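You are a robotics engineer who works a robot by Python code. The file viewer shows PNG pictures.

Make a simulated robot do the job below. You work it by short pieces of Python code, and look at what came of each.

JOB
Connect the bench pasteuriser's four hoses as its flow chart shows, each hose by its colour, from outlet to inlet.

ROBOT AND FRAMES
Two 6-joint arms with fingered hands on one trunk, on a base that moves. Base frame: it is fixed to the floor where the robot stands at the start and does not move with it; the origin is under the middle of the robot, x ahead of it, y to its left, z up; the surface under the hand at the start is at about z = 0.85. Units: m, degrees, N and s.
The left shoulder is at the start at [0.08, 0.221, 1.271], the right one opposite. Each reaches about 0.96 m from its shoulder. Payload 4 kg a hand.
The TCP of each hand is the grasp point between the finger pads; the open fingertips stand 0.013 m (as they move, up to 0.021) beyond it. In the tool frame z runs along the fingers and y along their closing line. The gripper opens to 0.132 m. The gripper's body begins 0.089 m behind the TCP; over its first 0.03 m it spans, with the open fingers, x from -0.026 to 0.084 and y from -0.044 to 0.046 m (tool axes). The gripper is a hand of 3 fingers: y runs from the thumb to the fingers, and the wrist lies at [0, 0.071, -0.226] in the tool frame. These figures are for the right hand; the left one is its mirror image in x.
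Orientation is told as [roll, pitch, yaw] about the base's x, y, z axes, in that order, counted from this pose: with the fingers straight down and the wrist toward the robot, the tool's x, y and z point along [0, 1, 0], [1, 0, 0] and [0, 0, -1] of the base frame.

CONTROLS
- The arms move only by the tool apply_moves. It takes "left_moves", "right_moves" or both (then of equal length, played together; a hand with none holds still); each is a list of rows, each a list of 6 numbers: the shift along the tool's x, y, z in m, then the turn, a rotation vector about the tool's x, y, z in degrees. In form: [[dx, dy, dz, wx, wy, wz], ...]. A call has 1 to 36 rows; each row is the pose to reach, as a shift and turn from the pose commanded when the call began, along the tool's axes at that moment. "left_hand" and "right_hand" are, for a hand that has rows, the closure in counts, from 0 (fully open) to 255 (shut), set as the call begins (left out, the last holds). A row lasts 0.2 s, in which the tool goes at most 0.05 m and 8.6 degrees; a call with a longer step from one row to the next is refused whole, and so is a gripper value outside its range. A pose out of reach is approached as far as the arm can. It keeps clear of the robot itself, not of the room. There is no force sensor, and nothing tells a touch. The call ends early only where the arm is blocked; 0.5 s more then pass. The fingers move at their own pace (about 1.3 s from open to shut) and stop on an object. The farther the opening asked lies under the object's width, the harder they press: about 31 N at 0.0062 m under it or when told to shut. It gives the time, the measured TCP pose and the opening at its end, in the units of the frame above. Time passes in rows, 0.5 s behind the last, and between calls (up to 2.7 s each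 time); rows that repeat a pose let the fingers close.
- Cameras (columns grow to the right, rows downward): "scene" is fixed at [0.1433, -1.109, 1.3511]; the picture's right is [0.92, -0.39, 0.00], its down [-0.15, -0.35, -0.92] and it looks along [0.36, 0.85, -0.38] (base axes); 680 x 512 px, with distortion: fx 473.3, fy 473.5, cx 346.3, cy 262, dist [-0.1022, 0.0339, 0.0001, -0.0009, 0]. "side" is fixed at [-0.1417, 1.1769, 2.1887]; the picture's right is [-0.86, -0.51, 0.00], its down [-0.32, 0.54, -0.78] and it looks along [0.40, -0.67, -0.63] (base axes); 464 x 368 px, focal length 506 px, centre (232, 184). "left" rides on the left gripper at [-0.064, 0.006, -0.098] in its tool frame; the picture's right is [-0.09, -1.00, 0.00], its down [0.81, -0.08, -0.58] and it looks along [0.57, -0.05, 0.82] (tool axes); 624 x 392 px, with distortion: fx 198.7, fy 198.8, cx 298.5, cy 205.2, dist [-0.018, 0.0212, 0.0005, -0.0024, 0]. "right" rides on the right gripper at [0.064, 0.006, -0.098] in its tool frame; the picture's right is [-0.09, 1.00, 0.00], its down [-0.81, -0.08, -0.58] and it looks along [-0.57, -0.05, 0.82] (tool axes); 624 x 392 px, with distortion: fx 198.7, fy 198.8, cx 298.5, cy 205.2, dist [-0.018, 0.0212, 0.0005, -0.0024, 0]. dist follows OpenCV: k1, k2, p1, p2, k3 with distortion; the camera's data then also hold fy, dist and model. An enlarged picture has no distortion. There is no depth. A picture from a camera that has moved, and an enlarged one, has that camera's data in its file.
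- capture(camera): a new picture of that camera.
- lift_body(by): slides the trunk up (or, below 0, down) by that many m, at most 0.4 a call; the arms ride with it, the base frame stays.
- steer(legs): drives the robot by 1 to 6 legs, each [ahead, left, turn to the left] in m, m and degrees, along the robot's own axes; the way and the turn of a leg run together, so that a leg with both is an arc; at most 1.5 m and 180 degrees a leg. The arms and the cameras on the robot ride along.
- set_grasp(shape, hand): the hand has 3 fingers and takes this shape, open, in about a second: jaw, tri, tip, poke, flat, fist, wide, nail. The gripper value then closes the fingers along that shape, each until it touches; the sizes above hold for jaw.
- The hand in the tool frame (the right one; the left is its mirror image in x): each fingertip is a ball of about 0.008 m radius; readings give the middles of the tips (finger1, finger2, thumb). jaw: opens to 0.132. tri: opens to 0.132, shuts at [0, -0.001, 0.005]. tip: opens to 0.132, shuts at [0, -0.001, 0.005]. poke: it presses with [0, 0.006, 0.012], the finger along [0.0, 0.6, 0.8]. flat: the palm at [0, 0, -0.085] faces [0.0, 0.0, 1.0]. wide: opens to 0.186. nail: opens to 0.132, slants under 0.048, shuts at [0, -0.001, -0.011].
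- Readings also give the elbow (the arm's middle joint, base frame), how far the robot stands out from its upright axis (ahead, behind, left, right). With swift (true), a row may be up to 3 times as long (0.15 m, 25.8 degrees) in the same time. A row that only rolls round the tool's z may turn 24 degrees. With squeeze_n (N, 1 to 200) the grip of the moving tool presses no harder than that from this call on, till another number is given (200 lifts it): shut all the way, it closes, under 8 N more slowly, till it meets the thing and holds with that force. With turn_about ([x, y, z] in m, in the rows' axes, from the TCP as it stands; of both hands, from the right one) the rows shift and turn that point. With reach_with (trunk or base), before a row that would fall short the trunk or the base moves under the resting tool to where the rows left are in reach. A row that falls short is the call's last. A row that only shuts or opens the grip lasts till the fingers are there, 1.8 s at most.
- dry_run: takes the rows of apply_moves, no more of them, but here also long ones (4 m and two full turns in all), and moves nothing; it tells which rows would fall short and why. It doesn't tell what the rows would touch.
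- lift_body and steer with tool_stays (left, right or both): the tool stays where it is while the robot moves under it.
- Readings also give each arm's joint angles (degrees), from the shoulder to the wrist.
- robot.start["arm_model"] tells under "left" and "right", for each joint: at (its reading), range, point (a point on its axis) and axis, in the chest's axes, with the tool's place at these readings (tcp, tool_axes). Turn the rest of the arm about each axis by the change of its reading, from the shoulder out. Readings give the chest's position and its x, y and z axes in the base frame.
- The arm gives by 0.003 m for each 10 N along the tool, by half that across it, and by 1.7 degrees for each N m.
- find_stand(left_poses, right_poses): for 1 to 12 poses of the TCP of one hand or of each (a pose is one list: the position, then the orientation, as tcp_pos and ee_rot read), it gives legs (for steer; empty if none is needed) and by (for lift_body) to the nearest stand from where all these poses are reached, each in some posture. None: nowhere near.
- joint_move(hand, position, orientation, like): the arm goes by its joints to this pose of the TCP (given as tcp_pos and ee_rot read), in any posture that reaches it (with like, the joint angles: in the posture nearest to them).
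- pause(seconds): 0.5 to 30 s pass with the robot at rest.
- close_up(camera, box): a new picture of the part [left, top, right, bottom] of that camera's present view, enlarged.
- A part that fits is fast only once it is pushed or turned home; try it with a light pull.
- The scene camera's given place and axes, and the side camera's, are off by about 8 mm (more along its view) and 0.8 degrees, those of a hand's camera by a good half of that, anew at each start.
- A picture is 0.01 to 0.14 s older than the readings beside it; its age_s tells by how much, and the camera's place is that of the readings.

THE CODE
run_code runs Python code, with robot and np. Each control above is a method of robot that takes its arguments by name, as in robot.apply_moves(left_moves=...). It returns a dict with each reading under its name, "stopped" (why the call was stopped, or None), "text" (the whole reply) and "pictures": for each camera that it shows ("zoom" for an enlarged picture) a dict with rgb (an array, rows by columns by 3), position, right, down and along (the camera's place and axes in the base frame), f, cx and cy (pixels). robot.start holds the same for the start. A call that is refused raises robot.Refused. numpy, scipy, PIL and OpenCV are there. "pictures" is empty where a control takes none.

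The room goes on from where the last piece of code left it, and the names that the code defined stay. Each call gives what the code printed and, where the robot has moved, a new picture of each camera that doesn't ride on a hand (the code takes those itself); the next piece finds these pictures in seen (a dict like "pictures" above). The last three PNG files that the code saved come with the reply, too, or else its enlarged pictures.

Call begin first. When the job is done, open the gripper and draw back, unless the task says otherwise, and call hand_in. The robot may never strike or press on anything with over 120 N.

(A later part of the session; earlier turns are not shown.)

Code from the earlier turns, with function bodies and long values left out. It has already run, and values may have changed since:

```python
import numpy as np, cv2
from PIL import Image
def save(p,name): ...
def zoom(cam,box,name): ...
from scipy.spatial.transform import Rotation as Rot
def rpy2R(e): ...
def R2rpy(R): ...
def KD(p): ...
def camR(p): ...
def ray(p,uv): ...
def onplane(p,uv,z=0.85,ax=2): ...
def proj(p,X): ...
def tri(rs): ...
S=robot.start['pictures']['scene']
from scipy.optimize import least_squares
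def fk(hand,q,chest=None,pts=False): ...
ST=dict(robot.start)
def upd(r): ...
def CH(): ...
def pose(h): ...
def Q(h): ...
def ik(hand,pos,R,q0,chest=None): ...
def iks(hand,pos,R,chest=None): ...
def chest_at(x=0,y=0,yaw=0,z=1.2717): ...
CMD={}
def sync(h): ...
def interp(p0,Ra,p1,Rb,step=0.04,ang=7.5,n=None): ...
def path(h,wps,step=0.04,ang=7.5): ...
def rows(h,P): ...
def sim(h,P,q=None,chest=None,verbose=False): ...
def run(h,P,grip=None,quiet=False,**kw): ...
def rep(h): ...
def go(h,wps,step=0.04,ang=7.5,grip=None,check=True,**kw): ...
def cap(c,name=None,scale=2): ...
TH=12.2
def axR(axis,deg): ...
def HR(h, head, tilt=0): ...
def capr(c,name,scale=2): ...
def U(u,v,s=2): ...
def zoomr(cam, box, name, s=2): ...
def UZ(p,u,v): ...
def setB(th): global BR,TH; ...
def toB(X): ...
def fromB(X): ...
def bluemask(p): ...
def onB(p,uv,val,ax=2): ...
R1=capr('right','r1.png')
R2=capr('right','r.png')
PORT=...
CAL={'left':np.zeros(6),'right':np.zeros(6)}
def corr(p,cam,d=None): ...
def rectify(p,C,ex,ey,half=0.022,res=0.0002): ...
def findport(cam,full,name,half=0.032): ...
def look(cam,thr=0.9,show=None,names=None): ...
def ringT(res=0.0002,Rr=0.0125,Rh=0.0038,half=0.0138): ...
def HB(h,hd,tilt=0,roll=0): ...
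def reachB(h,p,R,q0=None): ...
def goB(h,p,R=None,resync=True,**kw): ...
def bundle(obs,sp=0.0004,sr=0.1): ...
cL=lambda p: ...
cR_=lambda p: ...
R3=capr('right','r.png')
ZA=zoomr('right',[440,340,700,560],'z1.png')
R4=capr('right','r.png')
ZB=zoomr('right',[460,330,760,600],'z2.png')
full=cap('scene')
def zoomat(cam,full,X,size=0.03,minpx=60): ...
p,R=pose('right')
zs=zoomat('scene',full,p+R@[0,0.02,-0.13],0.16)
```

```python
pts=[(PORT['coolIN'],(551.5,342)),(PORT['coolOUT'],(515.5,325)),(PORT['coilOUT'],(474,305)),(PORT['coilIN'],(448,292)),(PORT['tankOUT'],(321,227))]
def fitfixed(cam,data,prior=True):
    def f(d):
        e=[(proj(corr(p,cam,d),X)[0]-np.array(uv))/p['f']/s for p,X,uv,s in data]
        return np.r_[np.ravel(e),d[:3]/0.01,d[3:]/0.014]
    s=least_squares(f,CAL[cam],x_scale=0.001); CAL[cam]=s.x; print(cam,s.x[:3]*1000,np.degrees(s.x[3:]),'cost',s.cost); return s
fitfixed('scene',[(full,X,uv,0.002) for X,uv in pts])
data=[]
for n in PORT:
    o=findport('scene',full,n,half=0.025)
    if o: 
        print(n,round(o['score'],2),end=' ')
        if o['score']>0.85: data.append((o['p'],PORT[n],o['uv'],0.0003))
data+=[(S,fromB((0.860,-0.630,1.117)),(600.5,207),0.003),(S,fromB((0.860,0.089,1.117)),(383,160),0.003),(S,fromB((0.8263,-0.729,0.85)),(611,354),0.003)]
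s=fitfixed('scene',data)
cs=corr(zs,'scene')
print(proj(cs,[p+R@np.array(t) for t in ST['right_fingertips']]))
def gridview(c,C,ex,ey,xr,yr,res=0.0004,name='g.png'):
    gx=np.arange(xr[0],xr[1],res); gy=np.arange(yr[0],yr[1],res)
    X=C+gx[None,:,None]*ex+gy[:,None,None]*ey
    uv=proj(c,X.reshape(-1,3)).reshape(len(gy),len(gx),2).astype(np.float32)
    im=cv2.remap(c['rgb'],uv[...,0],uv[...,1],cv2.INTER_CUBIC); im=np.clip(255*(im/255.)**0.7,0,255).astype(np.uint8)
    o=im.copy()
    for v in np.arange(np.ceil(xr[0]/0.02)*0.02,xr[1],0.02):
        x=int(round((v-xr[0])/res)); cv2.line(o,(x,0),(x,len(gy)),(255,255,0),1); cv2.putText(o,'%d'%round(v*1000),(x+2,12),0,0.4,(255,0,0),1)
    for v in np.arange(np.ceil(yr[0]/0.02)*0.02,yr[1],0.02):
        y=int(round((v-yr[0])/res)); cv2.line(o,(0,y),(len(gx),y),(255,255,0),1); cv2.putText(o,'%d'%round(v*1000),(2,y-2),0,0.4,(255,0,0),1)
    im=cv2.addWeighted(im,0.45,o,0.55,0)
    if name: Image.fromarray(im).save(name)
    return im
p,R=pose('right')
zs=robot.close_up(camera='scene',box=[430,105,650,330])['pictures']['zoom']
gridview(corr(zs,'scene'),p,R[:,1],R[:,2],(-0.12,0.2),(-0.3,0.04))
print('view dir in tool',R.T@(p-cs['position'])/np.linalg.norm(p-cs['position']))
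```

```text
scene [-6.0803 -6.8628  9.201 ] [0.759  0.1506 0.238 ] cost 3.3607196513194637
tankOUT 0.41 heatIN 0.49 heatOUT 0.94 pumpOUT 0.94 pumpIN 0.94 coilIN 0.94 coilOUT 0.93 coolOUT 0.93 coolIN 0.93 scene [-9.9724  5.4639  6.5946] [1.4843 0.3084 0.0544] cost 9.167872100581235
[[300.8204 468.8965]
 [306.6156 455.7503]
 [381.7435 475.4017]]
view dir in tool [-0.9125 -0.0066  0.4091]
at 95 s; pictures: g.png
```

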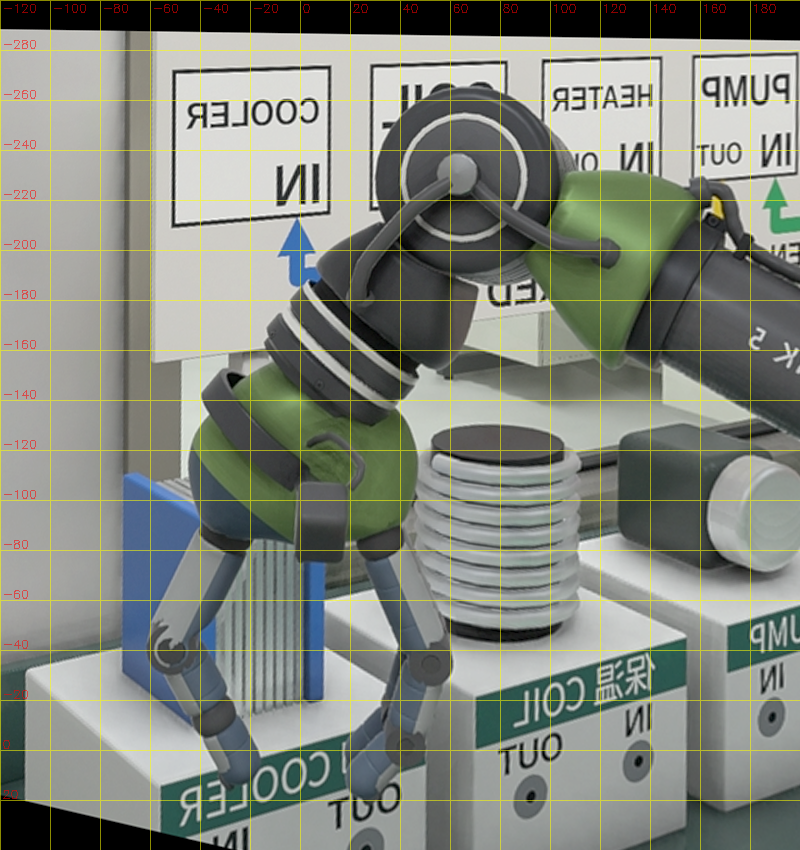

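```python
def vline(data):
    A=[];b=[]
    for p,uv in data:
        o,d=ray(p,uv); o=toB(o); d=toB(d); nn=np.array([-d[1],d[0]]); nn/=np.linalg.norm(nn); A.append(nn); b.append(nn@o[:2])
    A=np.array(A);b=np.array(b); x=np.linalg.lstsq(A,b,rcond=None)[0]; return x,np.round((A@x-b)*1000,1)
print('frame edge',vline([(cR_(R3),U(583,10)),(cR_(R3),U(617,330)),(cR_(R4),U(583,10)),(cR_(R4),U(614,310)),(cR_(R1),U(609,10)),(cR_(R1),U(613,85)),(cR_(R2),U(513,10)),(cR_(R2),U(566,380))]))
print('wall by lip',onB(cR_(ZB),UZ(ZB,620,315),0.92),onB(cR_(ZB),UZ(ZB,530,238),0.85),onB(cR_(ZB),UZ(ZB,530,238),0.92))
r=goB('right',(0.52,-0.74,1.04),HB('right',-40,10),grip=232)
p,R=pose('right')
print('view dir in tool',R.T@(p-cs['position'])/np.linalg.norm(p-cs['position']))
zs=robot.close_up(camera='scene',box=[420,105,650,330])['pictures']['zoom']
gridview(corr(zs,'scene'),p,R[:,0],R[:,2],(-0.12,0.16),(-0.3,0.04));
```

```text
frame edge (array([ 0.9572, -0.605 ]), array([-0.4,  0.3,  0.3, -0.1,  1.1, -0.8,  1.5, -1.9]))
wall by lip [ 0.9487 -0.8409  0.92  ] [ 0.9724 -0.7888  0.85  ] [ 0.9429 -0.7947  0.92  ]
right t 98.4 pos [ 0.641  -0.6384  1.0411] rot [-10.1, 0.3, 60.0] open 0.0107 err mm [0.4 0.1 1.1] deg [-0.3  0.1  0. ] q [  25.8   -3.8    0.   118.4  -44.6 -110.2  -89.1] chest z 1.5318
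view dir in tool [-0.2009  0.8746  0.4412]
at 98 s; pictures: scene, side, g.png
```

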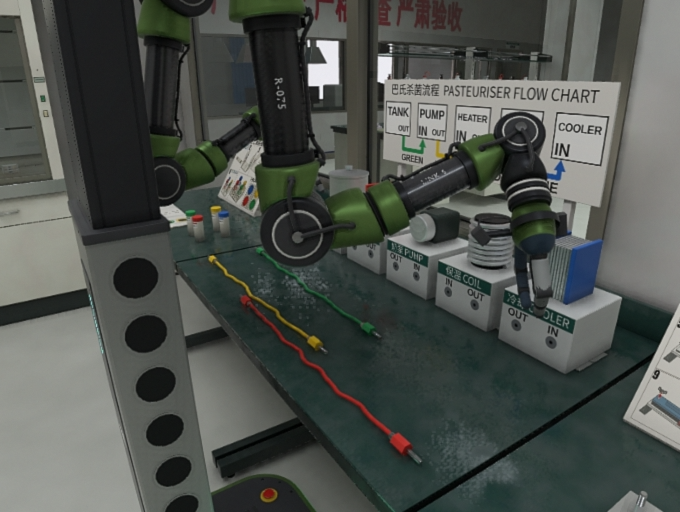

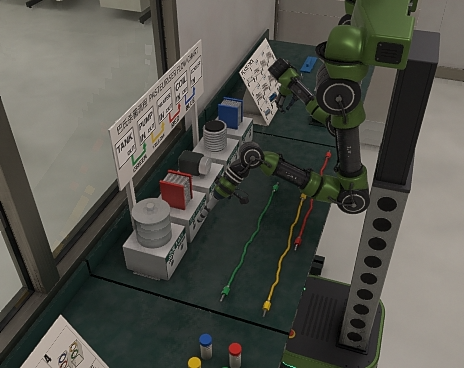

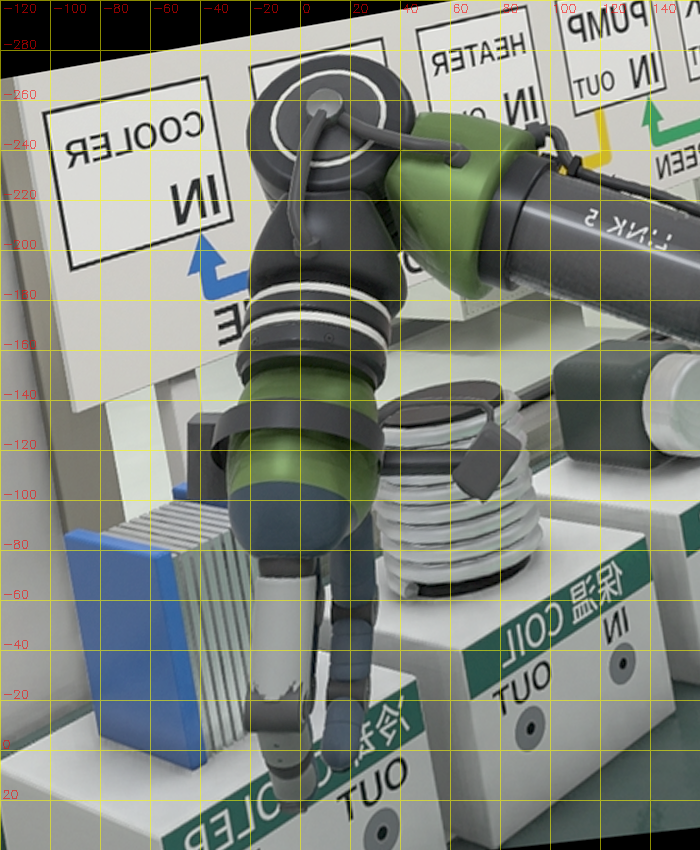

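```python
BOX={'table':((0.22,-2,0.80),(0.96,1.5,0.85)),
'tank':((0.666,0.031,0.85),(0.8263,0.191,0.97)),'heater':((0.666,-0.159,0.85),(0.8263,0.001,0.97)),'pump':((0.666,-0.349,0.85),(0.8263,-0.189,0.97)),'coil':((0.666,-0.539,0.85),(0.8263,-0.379,0.97)),'cooler':((0.666,-0.7295,0.85),(0.8263,-0.569,0.97)),
'tankT':((0.68,0.045,0.97),(0.812,0.177,1.11)),'heaterT':((0.698,-0.12,0.97),(0.793,-0.038,1.076)),'pumpT':((0.67,-0.31,0.97),(0.81,-0.23,1.045)),'coilT':((0.69,-0.515,0.97),(0.802,-0.403,1.08)),'coolerT':((0.698,-0.689,0.97),(0.793,-0.609,1.076)),
'chart':((0.856,-0.632,1.115),(0.87,0.09,1.356)),'postR':((0.869,-0.564,0.85),(0.89,-0.542,1.35)),'postL':((0.867,0.002,0.85),(0.889,0.024,1.35)),
'lip':((0.930,-2,0.85),(0.957,1.5,0.921)),'wall':((0.957,-3,0),(1.2,3,3)),
'platepack':((0.30,-1.5,0.85),(0.46,-0.93,0.95)),'tubes':((0.30,0.36,0.85),(0.52,0.62,0.96)),'easelL':((0.58,0.56,0.85),(0.85,0.95,1.13))}
def sd_easel(X):
    a,z=X[:,0],X[:,2]
    V=np.array([(0.618,0.85),(0.772,1.12),(0.782,1.117),(0.826,0.85)]); P=np.c_[a,z]; d=np.full(len(X),1e9); ins=np.ones(len(X),bool)
    for i in range(4):
        A,B=V[i],V[(i+1)%4]; t=np.clip((P-A)@(B-A)/((B-A)@(B-A)),0,1); d=np.minimum(d,np.linalg.norm(P-A-t[:,None]*(B-A),axis=1))
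        ins&=((B-A)[0]*(P-A)[:,1]-(B-A)[1]*(P-A)[:,0])<0
    d=np.where(ins,-d,d); e=X[:,1]+0.856
    return np.hypot(np.maximum(d,0),np.maximum(e,0))+np.minimum(np.maximum(d,e),0)
def handS(h,op):
    w=op/2+0.008; k=0.044+0.33*(w-0.008); k=min(k,0.066); m=0.5*(w+k)+0.003; S_=[]
    for x,sg,r in((0.012,1,0.0095),(-0.012,1,0.0095),(0,-1,0.011)):
        ch=np.array([(x,sg*w,0.005),(x,sg*m,-0.011),(x,sg*k,-0.04),(x,sg*0.03,-0.085)])
        S_.append((*ch[0],0.0083,'tip'))
        for i in range(3):
            for t in(0.5,1): S_.append((*(ch[i]+(ch[i+1]-ch[i])*t),r,'finger'))
    S_+=[(0,0.018,-0.112,0.029,'palm'),(0,-0.018,-0.112,0.029,'palm'),(0,0.012,-0.156,0.033,'flange'),(0,0.03,-0.178,0.033,'flange'),(0,0.048,-0.2,0.037,'flange'),(0.07,0.006,-0.104,0.015,'cam'),(0.047,0.006,-0.11,0.008,'cam')]
    A=np.array([s[:4] for s in S_],float)
    if h=='left': A[:,0]*=-1
    return A,[s[4] for s in S_]
def clear(h,q,op,chest=None,pR=None,skip=(),extra=None):
    p,R,P=fk(h,q,chest,pts=True)
    off=np.zeros(3)
    if pR is not None: off=pR[0]-p; p,R=pR
    A,nm=handS(h,op); X=list(p+A[:,:3]@R.T); r=list(A[:,3]); nm=list(nm)
    W=P[5]+off; X.append(W); r.append(0.05); nm.append('wrist')
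    for t in np.linspace(0,0.85,7): X.append(P[4]+(W-P[4])*t); r.append(0.046 if t<0.1 else 0.04); nm.append('fore')
    X.append(P[3]); r.append(0.068); nm.append('elbow')
    for t in np.linspace(0.2,0.8,4): X.append(P[1]+(P[3]-P[1])*t); r.append(0.055); nm.append('upper')
    X=toB(np.array(X)); r=np.array(r); out={}
    for n,(lo,hi) in list(BOX.items())+[('easel',(None,None))]:
        if n=='easel': d=sd_easel(X)-r
        else:
            e=np.maximum(np.array(lo)-X,X-np.array(hi)); d=np.linalg.norm(np.maximum(e,0),axis=1)+np.minimum(e.max(1),0)-r
        for part in set(nm):
            if (n,part) in skip: continue
            out[(n,part)]=float(min(d[i] for i in range(len(nm)) if nm[i]==part))
    return sorted(out.items(),key=lambda kv:kv[1])
def fmt(c,n=4): return ' '.join('%s/%s:%.0f'%(k[0],k[1],v*1000) for k,v in c[:n])
def chestB(a,b,z,hd=0):
    X=fromB((a,b,0)); return chest_at(X[0],X[1],TH+hd,z)
def RG(phi,hd=180): # thin side on, fingers leaning toward +b by phi
    return axR(BR[:,0],phi)@HB('right',hd,0)
print(toB(RG(25)[:,2]),toB(RG(25)[:,1]),toB(RG(25)[:,0]))
SK={('table','tip'),('table','finger')}
for ba,bb,bz in [(0.15,-0.30,1.53),(0.2,-0.30,1.53),(0.2,-0.42,1.53),(0.2,-0.42,1.45),(0.25,-0.42,1.53)]:
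    ch=chestB(ba,bb,bz); print('base',ba,bb,bz)
    q=np.array([15,40,0,40,37,-98,68.])
    for b,phi in [(-0.605,25),(-0.605,15),(-0.66,0),(-0.77,-15)]:
        X=fromB((0.863,b,0.878)); q,e=ik('right',X,RG(phi),q,ch)
        print('  ',b,phi,np.round(q),round(e,4),fmt(clear('right',q,0.012,ch,skip=SK),6))
```

```text
[ 0.      0.4226 -0.9063] [-0.     -0.9063 -0.4226] [ 1. -0. -0.]
base 0.15 -0.3 1.53
   -0.605 25 [ 20.  48.   0.  12.  58. -79.  50.] 0.0724 coolerT/flange:-37 cooler/finger:-34 cooler/tip:-22 coolerT/palm:-20 coolerT/wrist:-11 coolerT/finger:-8
   -0.605 15 [ 17.  49.   0.  12.  51. -75.  53.] 0.0578 cooler/finger:-26 coolerT/flange:-25 cooler/tip:-15 coolerT/wrist:-14 coolerT/palm:-10 coolerT/finger:2
   -0.66 0 [ 18.  50.   0.  12.  39. -70.  56.] 0.049 cooler/finger:-21 coolerT/flange:-18 cooler/tip:-12 coolerT/palm:-4 coolerT/wrist:2 coolerT/finger:7
   -0.77 -15 [ 22.  51.   0.  12.  25. -65.  55.] 0.057 cooler/finger:-16 coolerT/palm:-5 coolerT/flange:-4 cooler/palm:1 cooler/tip:8 coolerT/finger:16
base 0.2 -0.3 1.53
   -0.605 25 [ 22.  46.   0.  12.  57. -84.  50.] 0.0467 cooler/finger:-17 coolerT/flange:-12 cooler/tip:-7 cooler/palm:-2 coolerT/wrist:-2 coolerT/palm:3
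   -0.605 15 [ 19.  47.   0.  12.  50. -81.  53.] 0.031 cooler/finger:-9 coolerT/wrist:-5 coolerT/flange:-2 cooler/palm:-0 cooler/tip:0 coolerT/fore:2
   -0.66 0 [ 20.  49.   0.  12.  38. -75.  56.] 0.0211 cooler/finger:-2 cooler/palm:4 cooler/tip:5 coolerT/flange:10 coolerT/wrist:15 coolerT/fore:20
   -0.77 -15 [ 24.  50.   0.  12.  24. -69.  55.] 0.0285 cooler/palm:-5 cooler/finger:4 coolerT/palm:22 cooler/tip:22 coolerT/flange:23 wall/cam:34
base 0.2 -0.42 1.53
   -0.605 25 [ 11.  45.   0.  12.  63. -80.  54.] 0.0284 cooler/palm:-7 cooler/finger:-7 cooler/tip:2 coolerT/flange:8 postR/finger:13 coolerT/palm:17
   -0.605 15 [  8.  46.   0.  12.  56. -76.  58.] 0.015 cooler/palm:1 cooler/finger:3 postR/finger:5 coolerT/fore:8 cooler/tip:8 coolerT/wrist:13
   -0.66 0 [  9.  48.   0.  12.  42. -72.  64.] 0.0042 cooler/palm:10 cooler/finger:12 wall/cam:13 cooler/tip:14 coolerT/fore:28 coolerT/flange:30
   -0.77 -15 [ 13.  49.   0.  12.  26. -69.  65.] 0.0054 cooler/palm:6 wall/cam:14 cooler/finger:21 cooler/tip:35 cooler/flange:39 coolerT/palm:44
base 0.2 -0.42 1.45
   -0.605 25 [ 12.  43.   0.  26.  62. -92.  67.] 0.0 postR/finger:6 cooler/palm:8 wall/cam:9 coolerT/fore:14 cooler/finger:15 cooler/tip:16
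   -0.605 15 [  9.  38.   0.  42.  54. -91.  76.] 0.0 coolerT/fore:-6 postR/finger:-2 wall/cam:9 cooler/palm:9 cooler/finger:15 cooler/tip:16
   -0.66 0 [  9.  36.   0.  49.  39. -92.  80.] 0.0 coolerT/fore:4 wall/cam:9 cooler/palm:13 cooler/finger:15 cooler/tip:16 coolerT/flange:36
   -0.77 -15 [ 13.  38.   0.  48.  24. -92.  76.] 0.0 wall/cam:9 cooler/palm:9 cooler/finger:26 coolerT/fore:33 cooler/tip:38 cooler/flange:40
base 0.25 -0.42 1.53
   -0.605 25 [ 13.  43.   0.  12.  62. -85.  53.] 0.0029 cooler/palm:5 postR/finger:6 wall/cam:11 cooler/finger:13 cooler/tip:15 postR/tip:19
   -0.605 15 [ 10.  32.   0.  37.  54. -86.  68.] 0.0 postR/finger:-2 coolerT/fore:2 wall/cam:9 cooler/palm:9 cooler/finger:15 cooler/tip:16
   -0.66 0 [ 10.  29.   0.  47.  39. -86.  74.] 0.0 wall/cam:9 cooler/palm:13 coolerT/fore:14 cooler/finger:15 cooler/tip:16 coolerT/flange:36
   -0.77 -15 [ 15.  31.   0.  46.  24. -84.  71.] 0.0 wall/cam:9 cooler/palm:9 cooler/finger:26 cooler/tip:38 cooler/flange:40 wall/wrist:44
at 98 s; pictures: none, as the robot has not moved
```

```python
zz=zoom('side',[270,230,464,368],'z1.png')
zs1=zoom('side',[90,20,290,180],'z2.png')
zs2=zoom('side',[100,180,300,340],'z3.png')
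```

```text
at 98 s; pictures: z1.png, z2.png, z3.png
```

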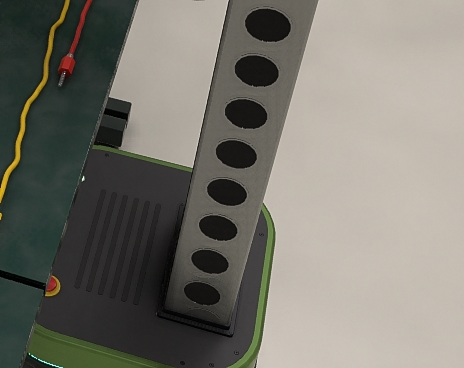

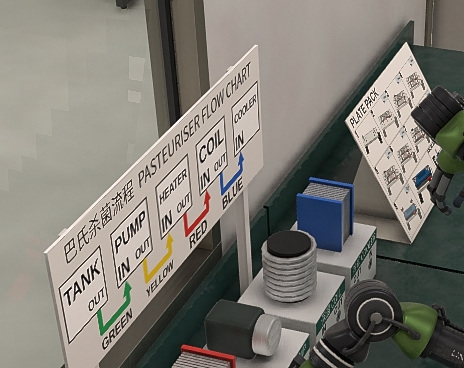

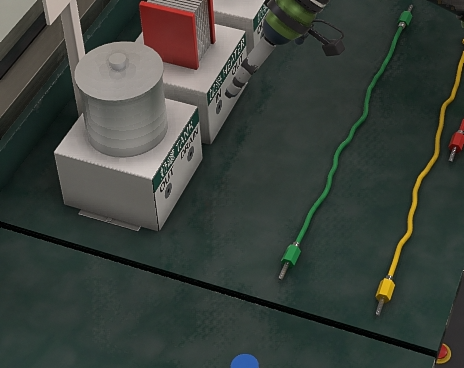

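```python
data=[(zs2,PORT['tankOUT'],(168,190),0.001),(zs2,PORT['tankDRAIN'],(191,152),0.001),(zs2,fromB((0.6663,0.1906,0.85)),(159,231),0.001),(zs2,fromB((0.8263,0.1906,0.97)),(54,152),0.001),(zs2,fromB((0.8263,0.1906,0.85)),(65,205),0.001),
(zs1,fromB((0.859,-0.63,1.117)),(264,163),0.002),(zs1,fromB((0.859,-0.63,1.353)),(257,45),0.003),(zs1,fromB((0.775,-0.858,1.1164)),(345,121),0.002),(zs1,fromB((0.6663,-0.729,0.97)),(377,227),0.001),(zs1,fromB((0.6663,-0.729,0.85)),(376,281),0.002),(zs1,fromB((0.618,-0.857,0.85)),(412,244),0.003)]
fitfixed('side',data)
c=corr(zz,'side')
print('foot',onB(c,(122,149),0.0),onB(c,(128,117),0.06),onB(c,(131,103),0.06),onB(c,(109,97),0.06))
print('table edge',onB(c,(138,0),0.85),onB(c,(44,288),0.85))
for z in (0.2,0.25,0.3):
    print(z,'base right side',onB(c,(120,147),z),onB(c,(190,167),z),'rear',onB(c,(273,250),z),onB(c,(258,355),z),'col foot',onB(c,(157,315),z),onB(c,(232,335),z))
print('scene foot',onB(corr(S,'scene'),(217,480),0.0),onB(corr(S,'scene'),(213,455),0.05))
```

```text
side [ 0.2571  2.18   -4.1095] [0.0119 0.1209 0.6753] cost 12.495086514824038
foot [ 0.2536 -0.7595  0.    ] [ 0.2558 -0.8075  0.06  ] [ 0.2584 -0.8539  0.06  ] [ 0.312  -0.8556  0.06  ]
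table edge [ 0.2223 -0.3272  0.85  ] [0.225  0.2603 0.85  ]
0.2 base right side [ 0.2414 -0.5857  0.2   ] [ 0.0911 -0.5807  0.2   ] rear [-0.0983 -0.4254  0.2   ] [-0.1002 -0.1824  0.2   ] col foot [ 0.0887 -0.2035  0.2   ] [-0.0497 -0.2079  0.2   ]
0.25 base right side [ 0.237  -0.5411  0.25  ] [ 0.0904 -0.5363  0.25  ] rear [-0.0943 -0.3849  0.25  ] [-0.0961 -0.1479  0.25  ] col foot [ 0.0881 -0.1685  0.25  ] [-0.0469 -0.1729  0.25  ]
0.3 base right side [ 0.2325 -0.4966  0.3   ] [ 0.0896 -0.4918  0.3   ] rear [-0.0902 -0.3443  0.3   ] [-0.092  -0.1135  0.3   ] col foot [ 0.0874 -0.1336  0.3   ] [-0.044  -0.1378  0.3   ]
scene foot [0.2505 0.2286 0.    ] [0.2674 0.3051 0.05  ]
at 98 s; pictures: none, as the robot has not moved
```

```python
for ba,bb,bz in [(0.22,-0.46,1.53),(0.22,-0.46,1.49),(0.22,-0.46,1.46),(0.235,-0.46,1.50)]:
    ch=chestB(ba,bb,bz); print('base',ba,bb,bz)
    q=np.array([15,40,0,40,37,-98,68.])
    for b,phi in [(-0.61,30),(-0.61,25),(-0.61,20),(-0.66,20),(-0.66,10),(-0.71,10),(-0.71,0),(-0.775,0),(-0.775,-10)]:
        X=fromB((0.863,b,0.878)); q,e=ik('right',X,RG(phi),q,ch)
        print('  ',b,phi,np.round(q),round(e,4),fmt(clear('right',q,0.012,ch,skip=SK),5))
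```

```text
base 0.22 -0.46 1.53
   -0.61 30 [ 10.  43.   0.  12.  68. -82.  53.] 0.0223 cooler/palm:-9 cooler/finger:-2 cooler/tip:5 postR/finger:15 coolerT/flange:16
   -0.61 25 [  9.  44.   0.  12.  64. -80.  55.] 0.0148 cooler/palm:-3 cooler/finger:4 cooler/tip:9 postR/finger:12 wall/cam:21
   -0.61 20 [  7.  45.   0.  12.  61. -78.  57.] 0.0079 cooler/palm:3 postR/finger:8 cooler/finger:9 cooler/tip:12 wall/cam:16
   -0.66 20 [ 12.  45.   0.  12.  58. -81.  55.] 0.0123 cooler/palm:1 cooler/finger:5 cooler/tip:10 wall/cam:19 cooler/flange:29
   -0.66 10 [  9.  44.   0.  17.  51. -78.  62.] 0.0 wall/cam:9 cooler/palm:11 cooler/finger:15 cooler/tip:16 cooler/flange:37
   -0.71 10 [ 14.  47.   0.  12.  49. -79.  57.] 0.0049 cooler/palm:11 cooler/finger:13 wall/cam:13 cooler/tip:14 easel/fore:17
   -0.71 0 [ 10.  39.   0.  30.  40. -80.  69.] 0.0 wall/cam:9 cooler/palm:13 cooler/finger:16 cooler/tip:16 cooler/flange:41
   -0.775 0 [ 16.  48.   0.  12.  39. -77.  59.] 0.0023 easel/fore:1 wall/cam:11 cooler/palm:20 cooler/finger:24 easel/wrist:26
   -0.775 -10 [ 12.  39.   0.  31.  30. -79.  69.] 0.0 wall/cam:9 cooler/palm:12 cooler/finger:26 easel/fore:29 cooler/tip:41
base 0.22 -0.46 1.49
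   -0.61 30 [ 10.  46.   0.  12.  68. -87.  56.] 0.005 cooler/palm:3 cooler/finger:11 postR/finger:13 wall/cam:13 cooler/tip:14
   -0.61 25 [  9.  41.   0.  23.  64. -87.  63.] 0.0 cooler/palm:8 wall/cam:9 postR/finger:11 cooler/finger:15 cooler/tip:16
   -0.61 20 [  7.  37.   0.  34.  59. -87.  70.] 0.0 postR/finger:7 cooler/palm:8 wall/cam:9 cooler/finger:15 cooler/tip:16
   -0.66 20 [ 12.  40.   0.  27.  58. -89.  65.] 0.0 cooler/palm:8 wall/cam:9 cooler/finger:15 cooler/tip:16 easel/fore:28
   -0.66 10 [  9.  34.   0.  42.  49. -88.  74.] 0.0 wall/cam:9 cooler/palm:11 cooler/finger:15 cooler/tip:16 coolerT/fore:33
   -0.71 10 [ 14.  38.   0.  37.  48. -90.  69.] 0.0 wall/cam:9 cooler/palm:13 easel/fore:15 cooler/finger:16 cooler/tip:16
   -0.71 0 [ 10.  34.   0.  46.  39. -89.  76.] 0.0 wall/cam:9 cooler/palm:13 cooler/finger:16 cooler/tip:16 cooler/flange:41
   -0.775 0 [ 16.  38.   0.  39.  38. -90.  69.] 0.0 easel/fore:-6 wall/cam:9 cooler/palm:21 cooler/finger:26 easel/wrist:28
   -0.775 -10 [ 12.  34.   0.  47.  29. -89.  75.] 0.0 wall/cam:9 cooler/palm:12 cooler/finger:26 easel/fore:27 cooler/tip:41
base 0.22 -0.46 1.46
   -0.61 30 [ 10.  38.   0.  32.  68. -92.  68.] 0.0 cooler/palm:8 wall/cam:9 postR/finger:13 cooler/finger:15 cooler/tip:16
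   -0.61 25 [  9.  35.   0.  40.  64. -92.  73.] 0.0 cooler/palm:8 wall/cam:9 postR/finger:11 cooler/finger:15 cooler/tip:16
   -0.61 20 [  7.  33.   0.  46.  59. -91.  77.] 0.0 postR/finger:7 cooler/palm:8 coolerT/fore:9 wall/cam:9 cooler/finger:15
   -0.66 20 [ 12.  36.   0.  42.  58. -94.  73.] 0.0 cooler/palm:8 wall/cam:9 cooler/finger:15 cooler/tip:16 easel/fore:27
   -0.66 10 [  9.  32.   0.  51.  49. -93.  79.] 0.0 wall/cam:9 cooler/palm:11 cooler/finger:15 cooler/tip:16 coolerT/fore:22
   -0.71 10 [ 14.  35.   0.  47.  48. -95.  75.] 0.0 wall/cam:9 cooler/palm:13 easel/fore:15 cooler/finger:16 cooler/tip:16
   -0.71 0 [ 10.  32.   0.  54.  39. -94.  80.] 0.0 wall/cam:9 cooler/palm:13 cooler/finger:16 cooler/tip:16 coolerT/fore:33
   -0.775 0 [ 16.  35.   0.  48.  38. -96.  74.] 0.0 easel/fore:-7 wall/cam:9 cooler/palm:21 cooler/finger:26 easel/wrist:28
   -0.775 -10 [ 12.  33.   0.  55.  29. -94.  78.] 0.0 wall/cam:9 cooler/palm:12 cooler/finger:26 easel/fore:27 cooler/tip:41
base 0.235 -0.46 1.5
   -0.61 30 [ 11.  44.   0.  12.  68. -87.  55.] 0.0015 cooler/palm:6 wall/cam:10 postR/finger:13 cooler/finger:14 cooler/tip:16
   -0.61 25 [  9.  37.   0.  30.  63. -88.  65.] 0.0 cooler/palm:8 wall/cam:9 postR/finger:11 cooler/finger:15 cooler/tip:16
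   -0.61 20 [  8.  33.   0.  38.  59. -87.  71.] 0.0 postR/finger:7 cooler/palm:8 wall/cam:9 cooler/finger:15 coolerT/fore:16
   -0.66 20 [ 13.  36.   0.  33.  58. -90.  66.] 0.0 cooler/palm:8 wall/cam:9 cooler/finger:15 cooler/tip:16 easel/fore:28
   -0.66 10 [  9.  31.   0.  46.  49. -89.  74.] 0.0 wall/cam:9 cooler/palm:11 cooler/finger:15 cooler/tip:16 coolerT/fore:32
   -0.71 10 [ 14.  34.   0.  41.  48. -91.  70.] 0.0 wall/cam:9 cooler/palm:13 easel/fore:15 cooler/finger:16 cooler/tip:16
   -0.71 0 [ 10.  31.   0.  50.  39. -89.  76.] 0.0 wall/cam:9 cooler/palm:13 cooler/finger:16 cooler/tip:16 cooler/flange:41
   -0.775 0 [ 17.  35.   0.  43.  38. -91.  69.] 0.0 easel/fore:-6 wall/cam:9 cooler/palm:21 cooler/finger:26 easel/wrist:28
   -0.775 -10 [ 13.  31.   0.  50.  29. -89.  75.] 0.0 wall/cam:9 cooler/palm:12 cooler/finger:26 easel/fore:28 cooler/tip:41
at 98 s; pictures: none, as the robot has not moved
```

```python
def jpath(h,q1,pR=None,q0=None):
    q0=Q(h) if q0 is None else q0
    pa,Ra=CMD[h]; pf,Rf=fk(h,q0); d0=pa-pf; r0=Rot.from_matrix(Ra@Rf.T).as_rotvec()
    d1=d0*0; r1=r0*0
    if pR is not None:
        pf,Rf=fk(h,q1); d1=pR[0]-pf; r1=Rot.from_matrix(pR[1]@Rf.T).as_rotvec()
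    for n in range(1,200):
        P=[];ok=True;pp,Rp=pa,Ra;qs=[]
        for k in range(1,n+1):
            t=k/n; q=q0+(q1-q0)*t; p,R=fk(h,q); p=p+d0*(1-t)+d1*t; R=Rot.from_rotvec(r0*(1-t)+r1*t).as_matrix()@R
            if np.linalg.norm(p-pp)>0.04 or np.degrees(np.linalg.norm(Rot.from_matrix(R@Rp.T).as_rotvec()))>7.5: ok=False;break
            P.append((p,R)); qs.append(q); pp,Rp=p,R
        if ok: return P,qs
def pathclear(h,P,qs,op=None,skip=(),n=4):
    op=ST[h+'_opening'] if op is None else op; best={}
    for (p,R),q in zip(P,qs):
        for k,v in clear(h,q,op,pR=(p,R),skip=skip)[:8]: best[k]=min(best.get(k,9),v)
    return sorted(best.items(),key=lambda kv:kv[1])[:n]
def gosafe(h,wps,margin=0.015,skip=(),op=None,step=0.04,ang=7.5,grip=None,resync=True,dry=False,**kw):
    if resync: sync(h)
    P=path(h,[(fromB(p) if p is not None else None,R) for p,R in wps],step,ang)
    w,j,qs=sim(h,P); c=pathclear(h,P,qs,op,skip)
    print('plan',h,len(P),'rows ik',round(w,4),'jump',round(j),'end',np.round(qs[-1]),fmt(c))
    if w>0.004 or j>40 or c[0][1]<margin: print('NOT RUN'); return None
    if dry: return None
    return run(h,P,grip,**kw)
def gojoint(h,pB,R,qguess,margin=0.015,dry=False,grip=None,op=None):
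    sync(h); q1,e=ik(h,fromB(pB),R,qguess); P,qs=jpath(h,q1,(fromB(pB),R)); c=pathclear(h,P,qs,op)
    X=toB(np.array([p for p,_ in P]))
    print('jplan',h,len(P),'rows ik',round(e,4),np.round(q1),fmt(c),'range',X.min(0),X.max(0))
    if e>0.002 or c[0][1]<margin: print('NOT RUN'); return None
    if dry: return None
    return run(h,P,grip)
def rep(h):
    p,R=pose(h); cp,cR=CMD[h]
    print(h,'t',ST['t'],'B',toB(p),'open',ST[h+'_opening'],'errB mm',np.round(toB(p-cp)*1000,1),'deg',np.round(toB(np.degrees(Rot.from_matrix(R@cR.T).as_rotvec())),1),'q',Q(h),'chest z',ST['chest position'][2])
gosafe('left',[((0.50,0.10,1.22),HB('left',-30,35))])
print(iks('right',fromB((0.60,-0.78,1.13)),axR(BR[:,1],-25)@RG(-5)))
gojoint('right',(0.60,-0.78,1.13),axR(BR[:,1],-25)@RG(-5),[20,10,0,110,40,-100,70],dry=True)
```

```text
plan left 5 rows ik 0.0176 jump 12 end [  54.   -6.    0.  147.   25.  -96. -150.] tankT/tip:99 tankT/finger:100 tank/tip:154 heaterT/tip:156
NOT RUN
[]
jplan right 22 rows ik 0.0374 [  49.    6.    0.  116.   49. -115.   63.] coolerT/finger:82 coolerT/tip:87 cooler/tip:99 cooler/finger:105 range [ 0.5354 -0.7924  1.0413] [ 0.6245 -0.7407  1.13  ]
NOT RUN
at 98 s; pictures: none, as the robot has not moved
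```

```python
gosafe('left',[((0.52,0.26,1.14),HB('left',-10,35))])
def RGT(phi,fw,hd=180): return axR(BR[:,1],-fw)@RG(phi,hd)
for pB in [(0.58,-0.78,1.05),(0.58,-0.78,1.0),(0.62,-0.79,1.08)]:
    for phi,fw in [(0,25),(0,40),(-15,30),(-30,30)]:
        print(pB,phi,fw,reachB('right',pB,RGT(phi,fw),[20,10,0,110,40,-100,70]))
```

```text
plan left 7 rows ik 0.0 jump 9 end [  60.   -2.    0.  127.   12.  -76. -145.] tankT/tip:98 tankT/finger:99 tank/tip:137 tank/finger:143
left t 101.2 B [0.5184 0.2589 1.14  ] open 0.132 errB mm [-1.6 -1.1  0. ] deg [-0.2  0.1 -0. ] q [  60.3   -1.9    0.   127.8   12.3  -76.2 -145.3] chest z 1.5314
(0.58, -0.78, 1.05) 0 25 (array([  52.,    5.,    0.,  105.,   49., -115.,   52.]), 0.0254)
(0.58, -0.78, 1.05) 0 40 (array([  58.,    3.,    0.,  104.,   57., -115.,   40.]), 0.004)
(0.58, -0.78, 1.05) -15 30 (array([  50.,   -1.,    0.,  113.,   41., -109.,   49.]), 0.0)
(0.58, -0.78, 1.05) -30 30 (array([ 42.,  -7.,   0., 119.,  27., -95.,  52.]), 0.0)
(0.58, -0.78, 1.0) 0 25 (array([  53.,    6.,    0.,   97.,   47., -115.,   46.]), 0.0077)
(0.58, -0.78, 1.0) 0 40 (array([  59.,    2.,    0.,   96.,   55., -112.,   32.]), 0.0)
(0.58, -0.78, 1.0) -15 30 (array([  50.,   -2.,    0.,  107.,   39., -103.,   44.]), 0.0)
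(0.58, -0.78, 1.0) -30 30 (array([ 42.,  -9.,   0., 112.,  27., -88.,  48.]), 0.0)
(0.62, -0.79, 1.08) 0 25 (array([  49.,   11.,    0.,  102.,   51., -115.,   57.]), 0.0252)
(0.62, -0.79, 1.08) 0 40 (array([  55.,    9.,    0.,  102.,   59., -115.,   46.]), 0.0006)
(0.62, -0.79, 1.08) -15 30 (array([  47.,    6.,    0.,  111.,   41., -110.,   55.]), 0.0)
(0.62, -0.79, 1.08) -30 30 (array([ 39.,  -0.,   0., 117.,  27., -98.,  57.]), 0.0)
at 101 s; pictures: scene, side
```

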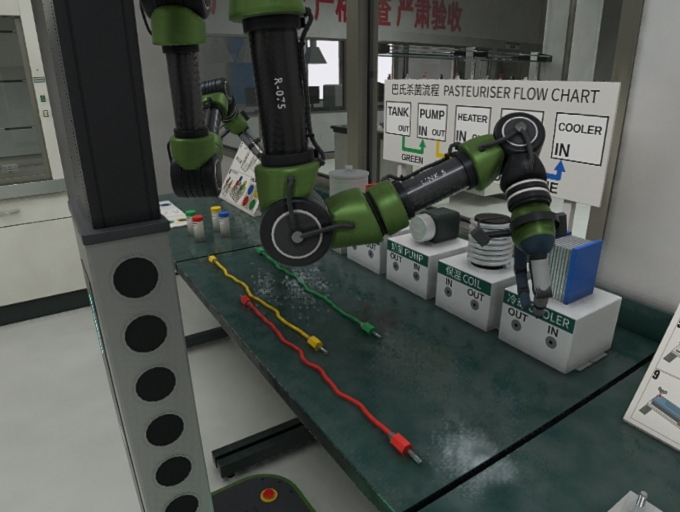

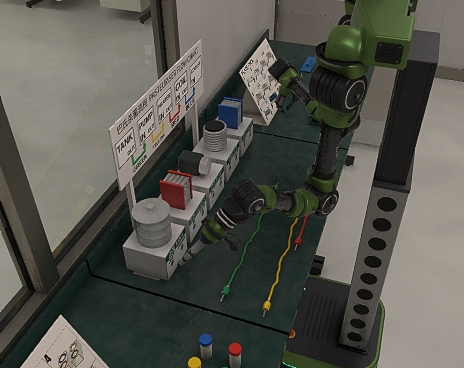

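```python
r=gojoint('right',(0.55,-0.64,1.12),RGT(-35,30),[20,-5,0,130,27,-100,60])
if r and not r['stopped']:
    b=toB([*ST['robot x, y, heading'][:2],0]); hd=ST['robot x, y, heading'][2]
    d=axR([0,0,1],TH-hd)@(np.array([0.225,-0.46,0])-b); print(d,hd)
    ch=chestB(0.225,-0.46,1.48)
    for h in('left','right'): print(h,fmt(clear(h,Q(h),ST[h+'_opening'],ch)))
```

```text
jplan right 23 rows ik 0.0 [ 15. -20.   0. 142.  12. -94.  78.] coolerT/tip:73 coolerT/finger:74 cooler/tip:107 cooler/finger:112 range [ 0.5339 -0.7363  1.0406] [ 0.6069 -0.64    1.127 ]
right t 107.0 B [ 0.551  -0.6411  1.1196] open 0.0107 errB mm [ 1.  -1.1 -0.4] deg [ 0.3 -0.2  0.1] q [ 16.  -20.3   0.  142.3  12.8 -93.8  77.5] chest z 1.5314
[ 0.0761 -0.1643  0.    ] 10.8
left tankT/tip:46 tankT/finger:48 heaterT/tip:96 heaterT/finger:101
right coolerT/finger:86 easel/tip:94 cooler/finger:99 easel/finger:101
at 107 s; pictures: scene, side
```

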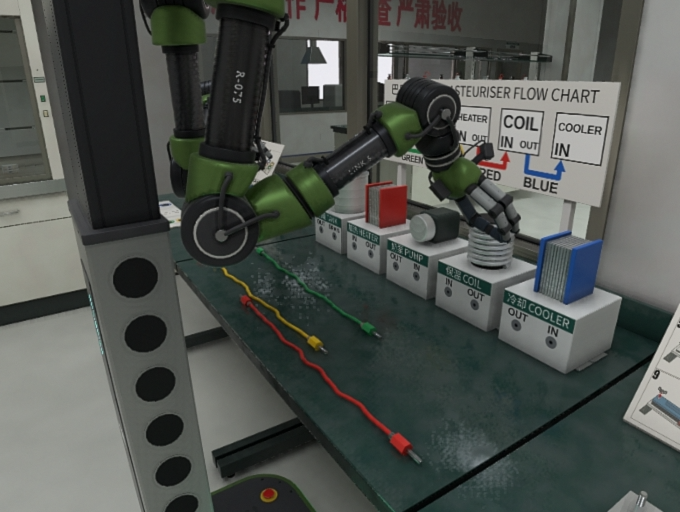

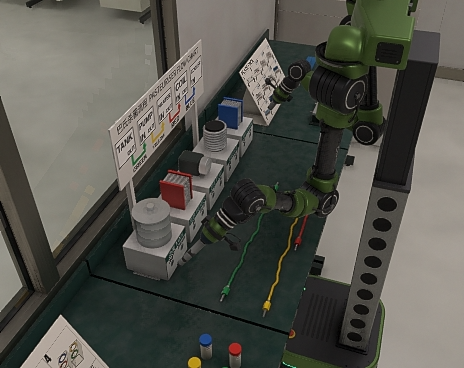

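```python
def baseB(): return toB([*ST['robot x, y, heading'][:2],0])[:2],ST['robot x, y, heading'][2]-TH
r=upd(robot.steer(legs=[[0,-0.162,0],[0.074,0,0]])); print(r['stopped'],baseB())
r=upd(robot.lift_body(by=-0.045)); print(r['stopped'],ST['chest position']); sync('left'); sync('right'); rep('left'); rep('right')
q=np.array([15,40,0,40,37,-98,68.])
for b,phi in [(-0.61,25),(-0.66,15),(-0.71,3),(-0.775,-10)]:
    X=fromB((0.863,b,0.878)); q,e=ik('right',X,RG(phi),q)
    print('  ',b,phi,np.round(q),round(e,4),fmt(clear('right',q,0.012,skip=SK),5))
```

```text
None (array([ 0.2179, -0.4578]), 0.6999999999999993)
None [0.2956, -0.4088, 1.486]
left t 111.1 B [0.5948 0.0985 1.0946] open 0.132 errB mm [0. 0. 0.] deg [0. 0. 0.] q [  60.3   -1.9    0.   127.8   12.3  -76.2 -145.3] chest z 1.486
right t 111.1 B [ 0.6228 -0.8013  1.0757] open 0.0107 errB mm [0. 0. 0.] deg [0. 0. 0.] q [ 16.1 -20.4   0.  142.2  12.8 -93.6  77.4] chest z 1.486
   -0.61 25 [ 10.  42.   0.  23.  63. -87.  63.] 0.0 cooler/palm:8 wall/cam:9 postR/finger:11 cooler/finger:15 cooler/tip:16
   -0.66 15 [ 12.  37.   0.  36.  53. -89.  70.] 0.0 wall/cam:9 cooler/palm:9 cooler/finger:15 cooler/tip:16 cooler/flange:34
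   -0.71 3 [ 12.  35.   0.  44.  42. -90.  74.] 0.0 wall/cam:9 cooler/palm:13 cooler/finger:16 cooler/tip:16 easel/fore:39
   -0.775 -10 [ 14.  35.   0.  46.  29. -89.  74.] 0.0 wall/cam:9 cooler/palm:12 cooler/finger:26 easel/fore:28 cooler/tip:41
at 111 s; pictures: scene, side
```

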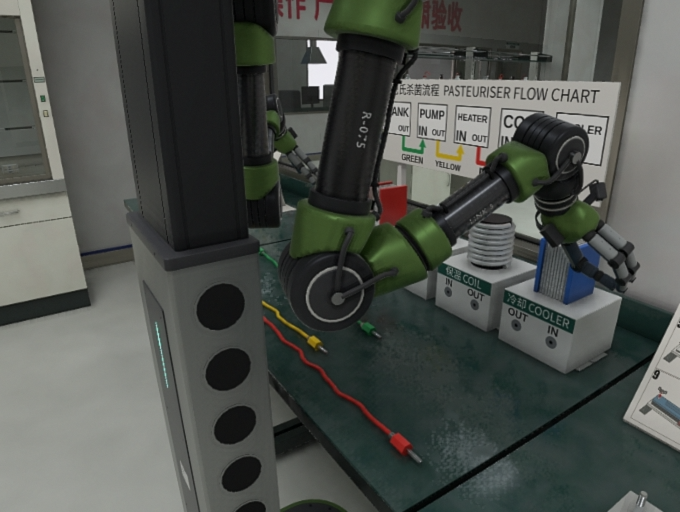

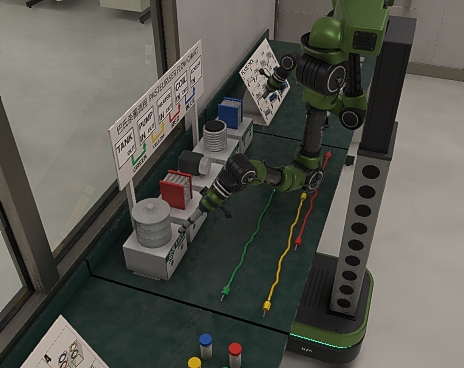

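```python
r=gosafe('right',[((0.76,-0.79,1.03),RGT(-22,25)),((0.84,-0.775,0.98),RGT(-12,5)),((0.858,-0.77,0.94),RG(-10))],step=0.02,ang=5,margin=0.007)
R5=capr('right','r.png')
z=zoom('side',[190,50,310,160],'z2.png')
```

```text
plan right 16 rows ik 0.0 jump 9 end [  13.   32.    0.   63.   30. -100.   81.] cooler/finger:11 wall/cam:14 coolerT/palm:21 coolerT/finger:27
right t 115.0 B [ 0.857  -0.7709  0.9399] open 0.0107 errB mm [-1.  -0.9 -0.1] deg [0.1 0.  0.2] q [  13.6   30.9    0.    63.7   29.8 -100.3   80.9] chest z 1.487
at 115 s; pictures: scene, side, r.png, z2.png
```

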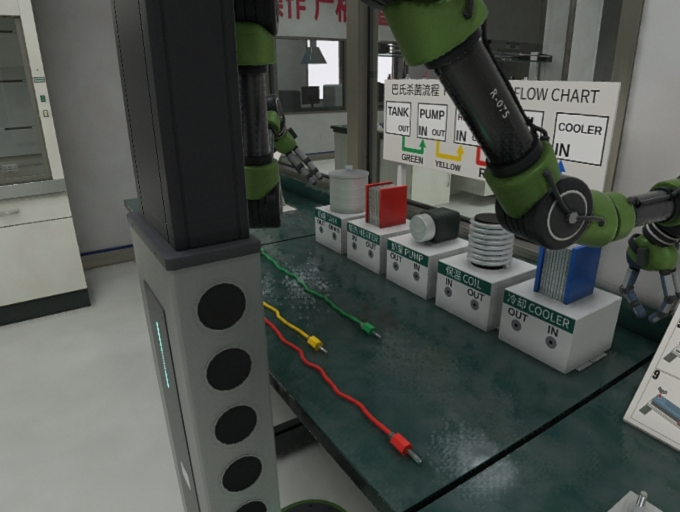

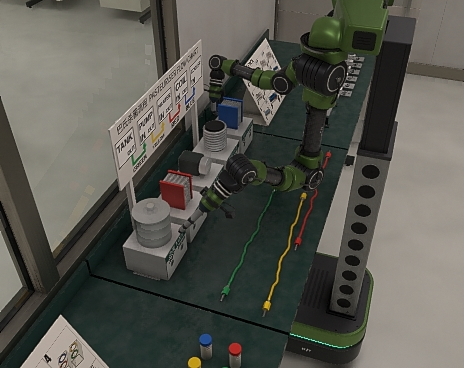

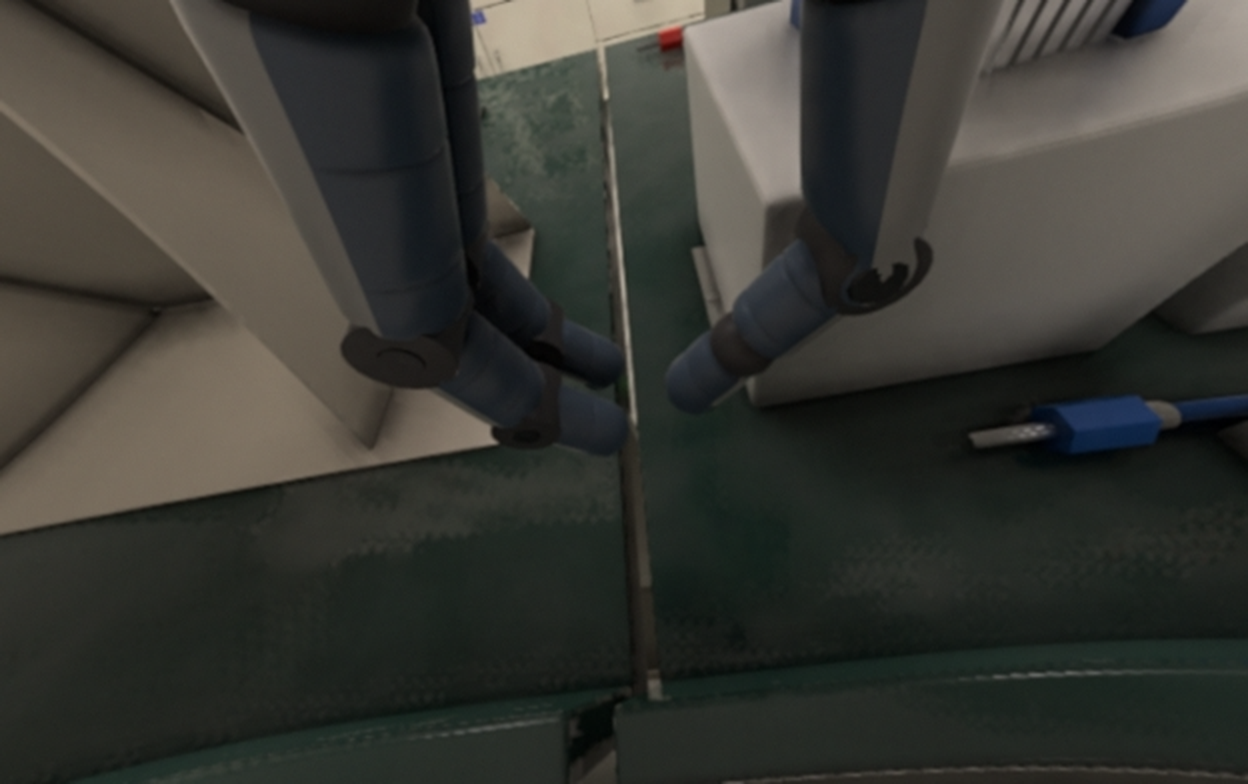

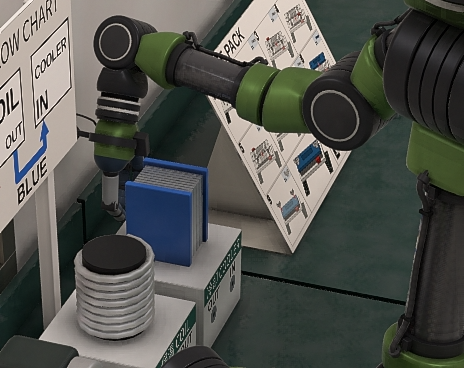

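```python
def ballTCP(pB,R,h='right'):
    f=np.array(ST[h+'_fingertips']); m=(f[0]+f[1])/2
    return np.array(pB)-toB(R@m)
print(ST['right_fingertips'])
wp=[(ballTCP((0.863,b,z),RG(phi)),RG(phi)) for b,z,phi in [(-0.72,0.915,2),(-0.67,0.90,14),(-0.613,0.893,26)]]
r=gosafe('right',wp,step=0.012,ang=3,margin=0.004)
R6=capr('right','r.png')
Z=zoomr('right',[480,300,900,560],'z1.png')
```

```text
[[0.0121, 0.0136, 0.0046], [-0.0114, 0.0147, 0.0045], [-0.0001, -0.0151, 0.0035]]
plan right 16 rows ik 0.0 jump 3 end [ 10.  36.   0.  37.  64. -91.  72.] postR/finger:4 wall/cam:9 cooler/finger:15 cooler/tip:15
right t 119.3 B [ 0.8642 -0.6007  0.9016] open 0.0107 errB mm [ 1.6  1.6 -1.7] deg [-0.2  0.2 -0.2] q [  9.7  35.5   0.   38.9  64.3 -91.4  72.1] chest z 1.487
at 119 s; pictures: scene, side, r.png, z1.png
```

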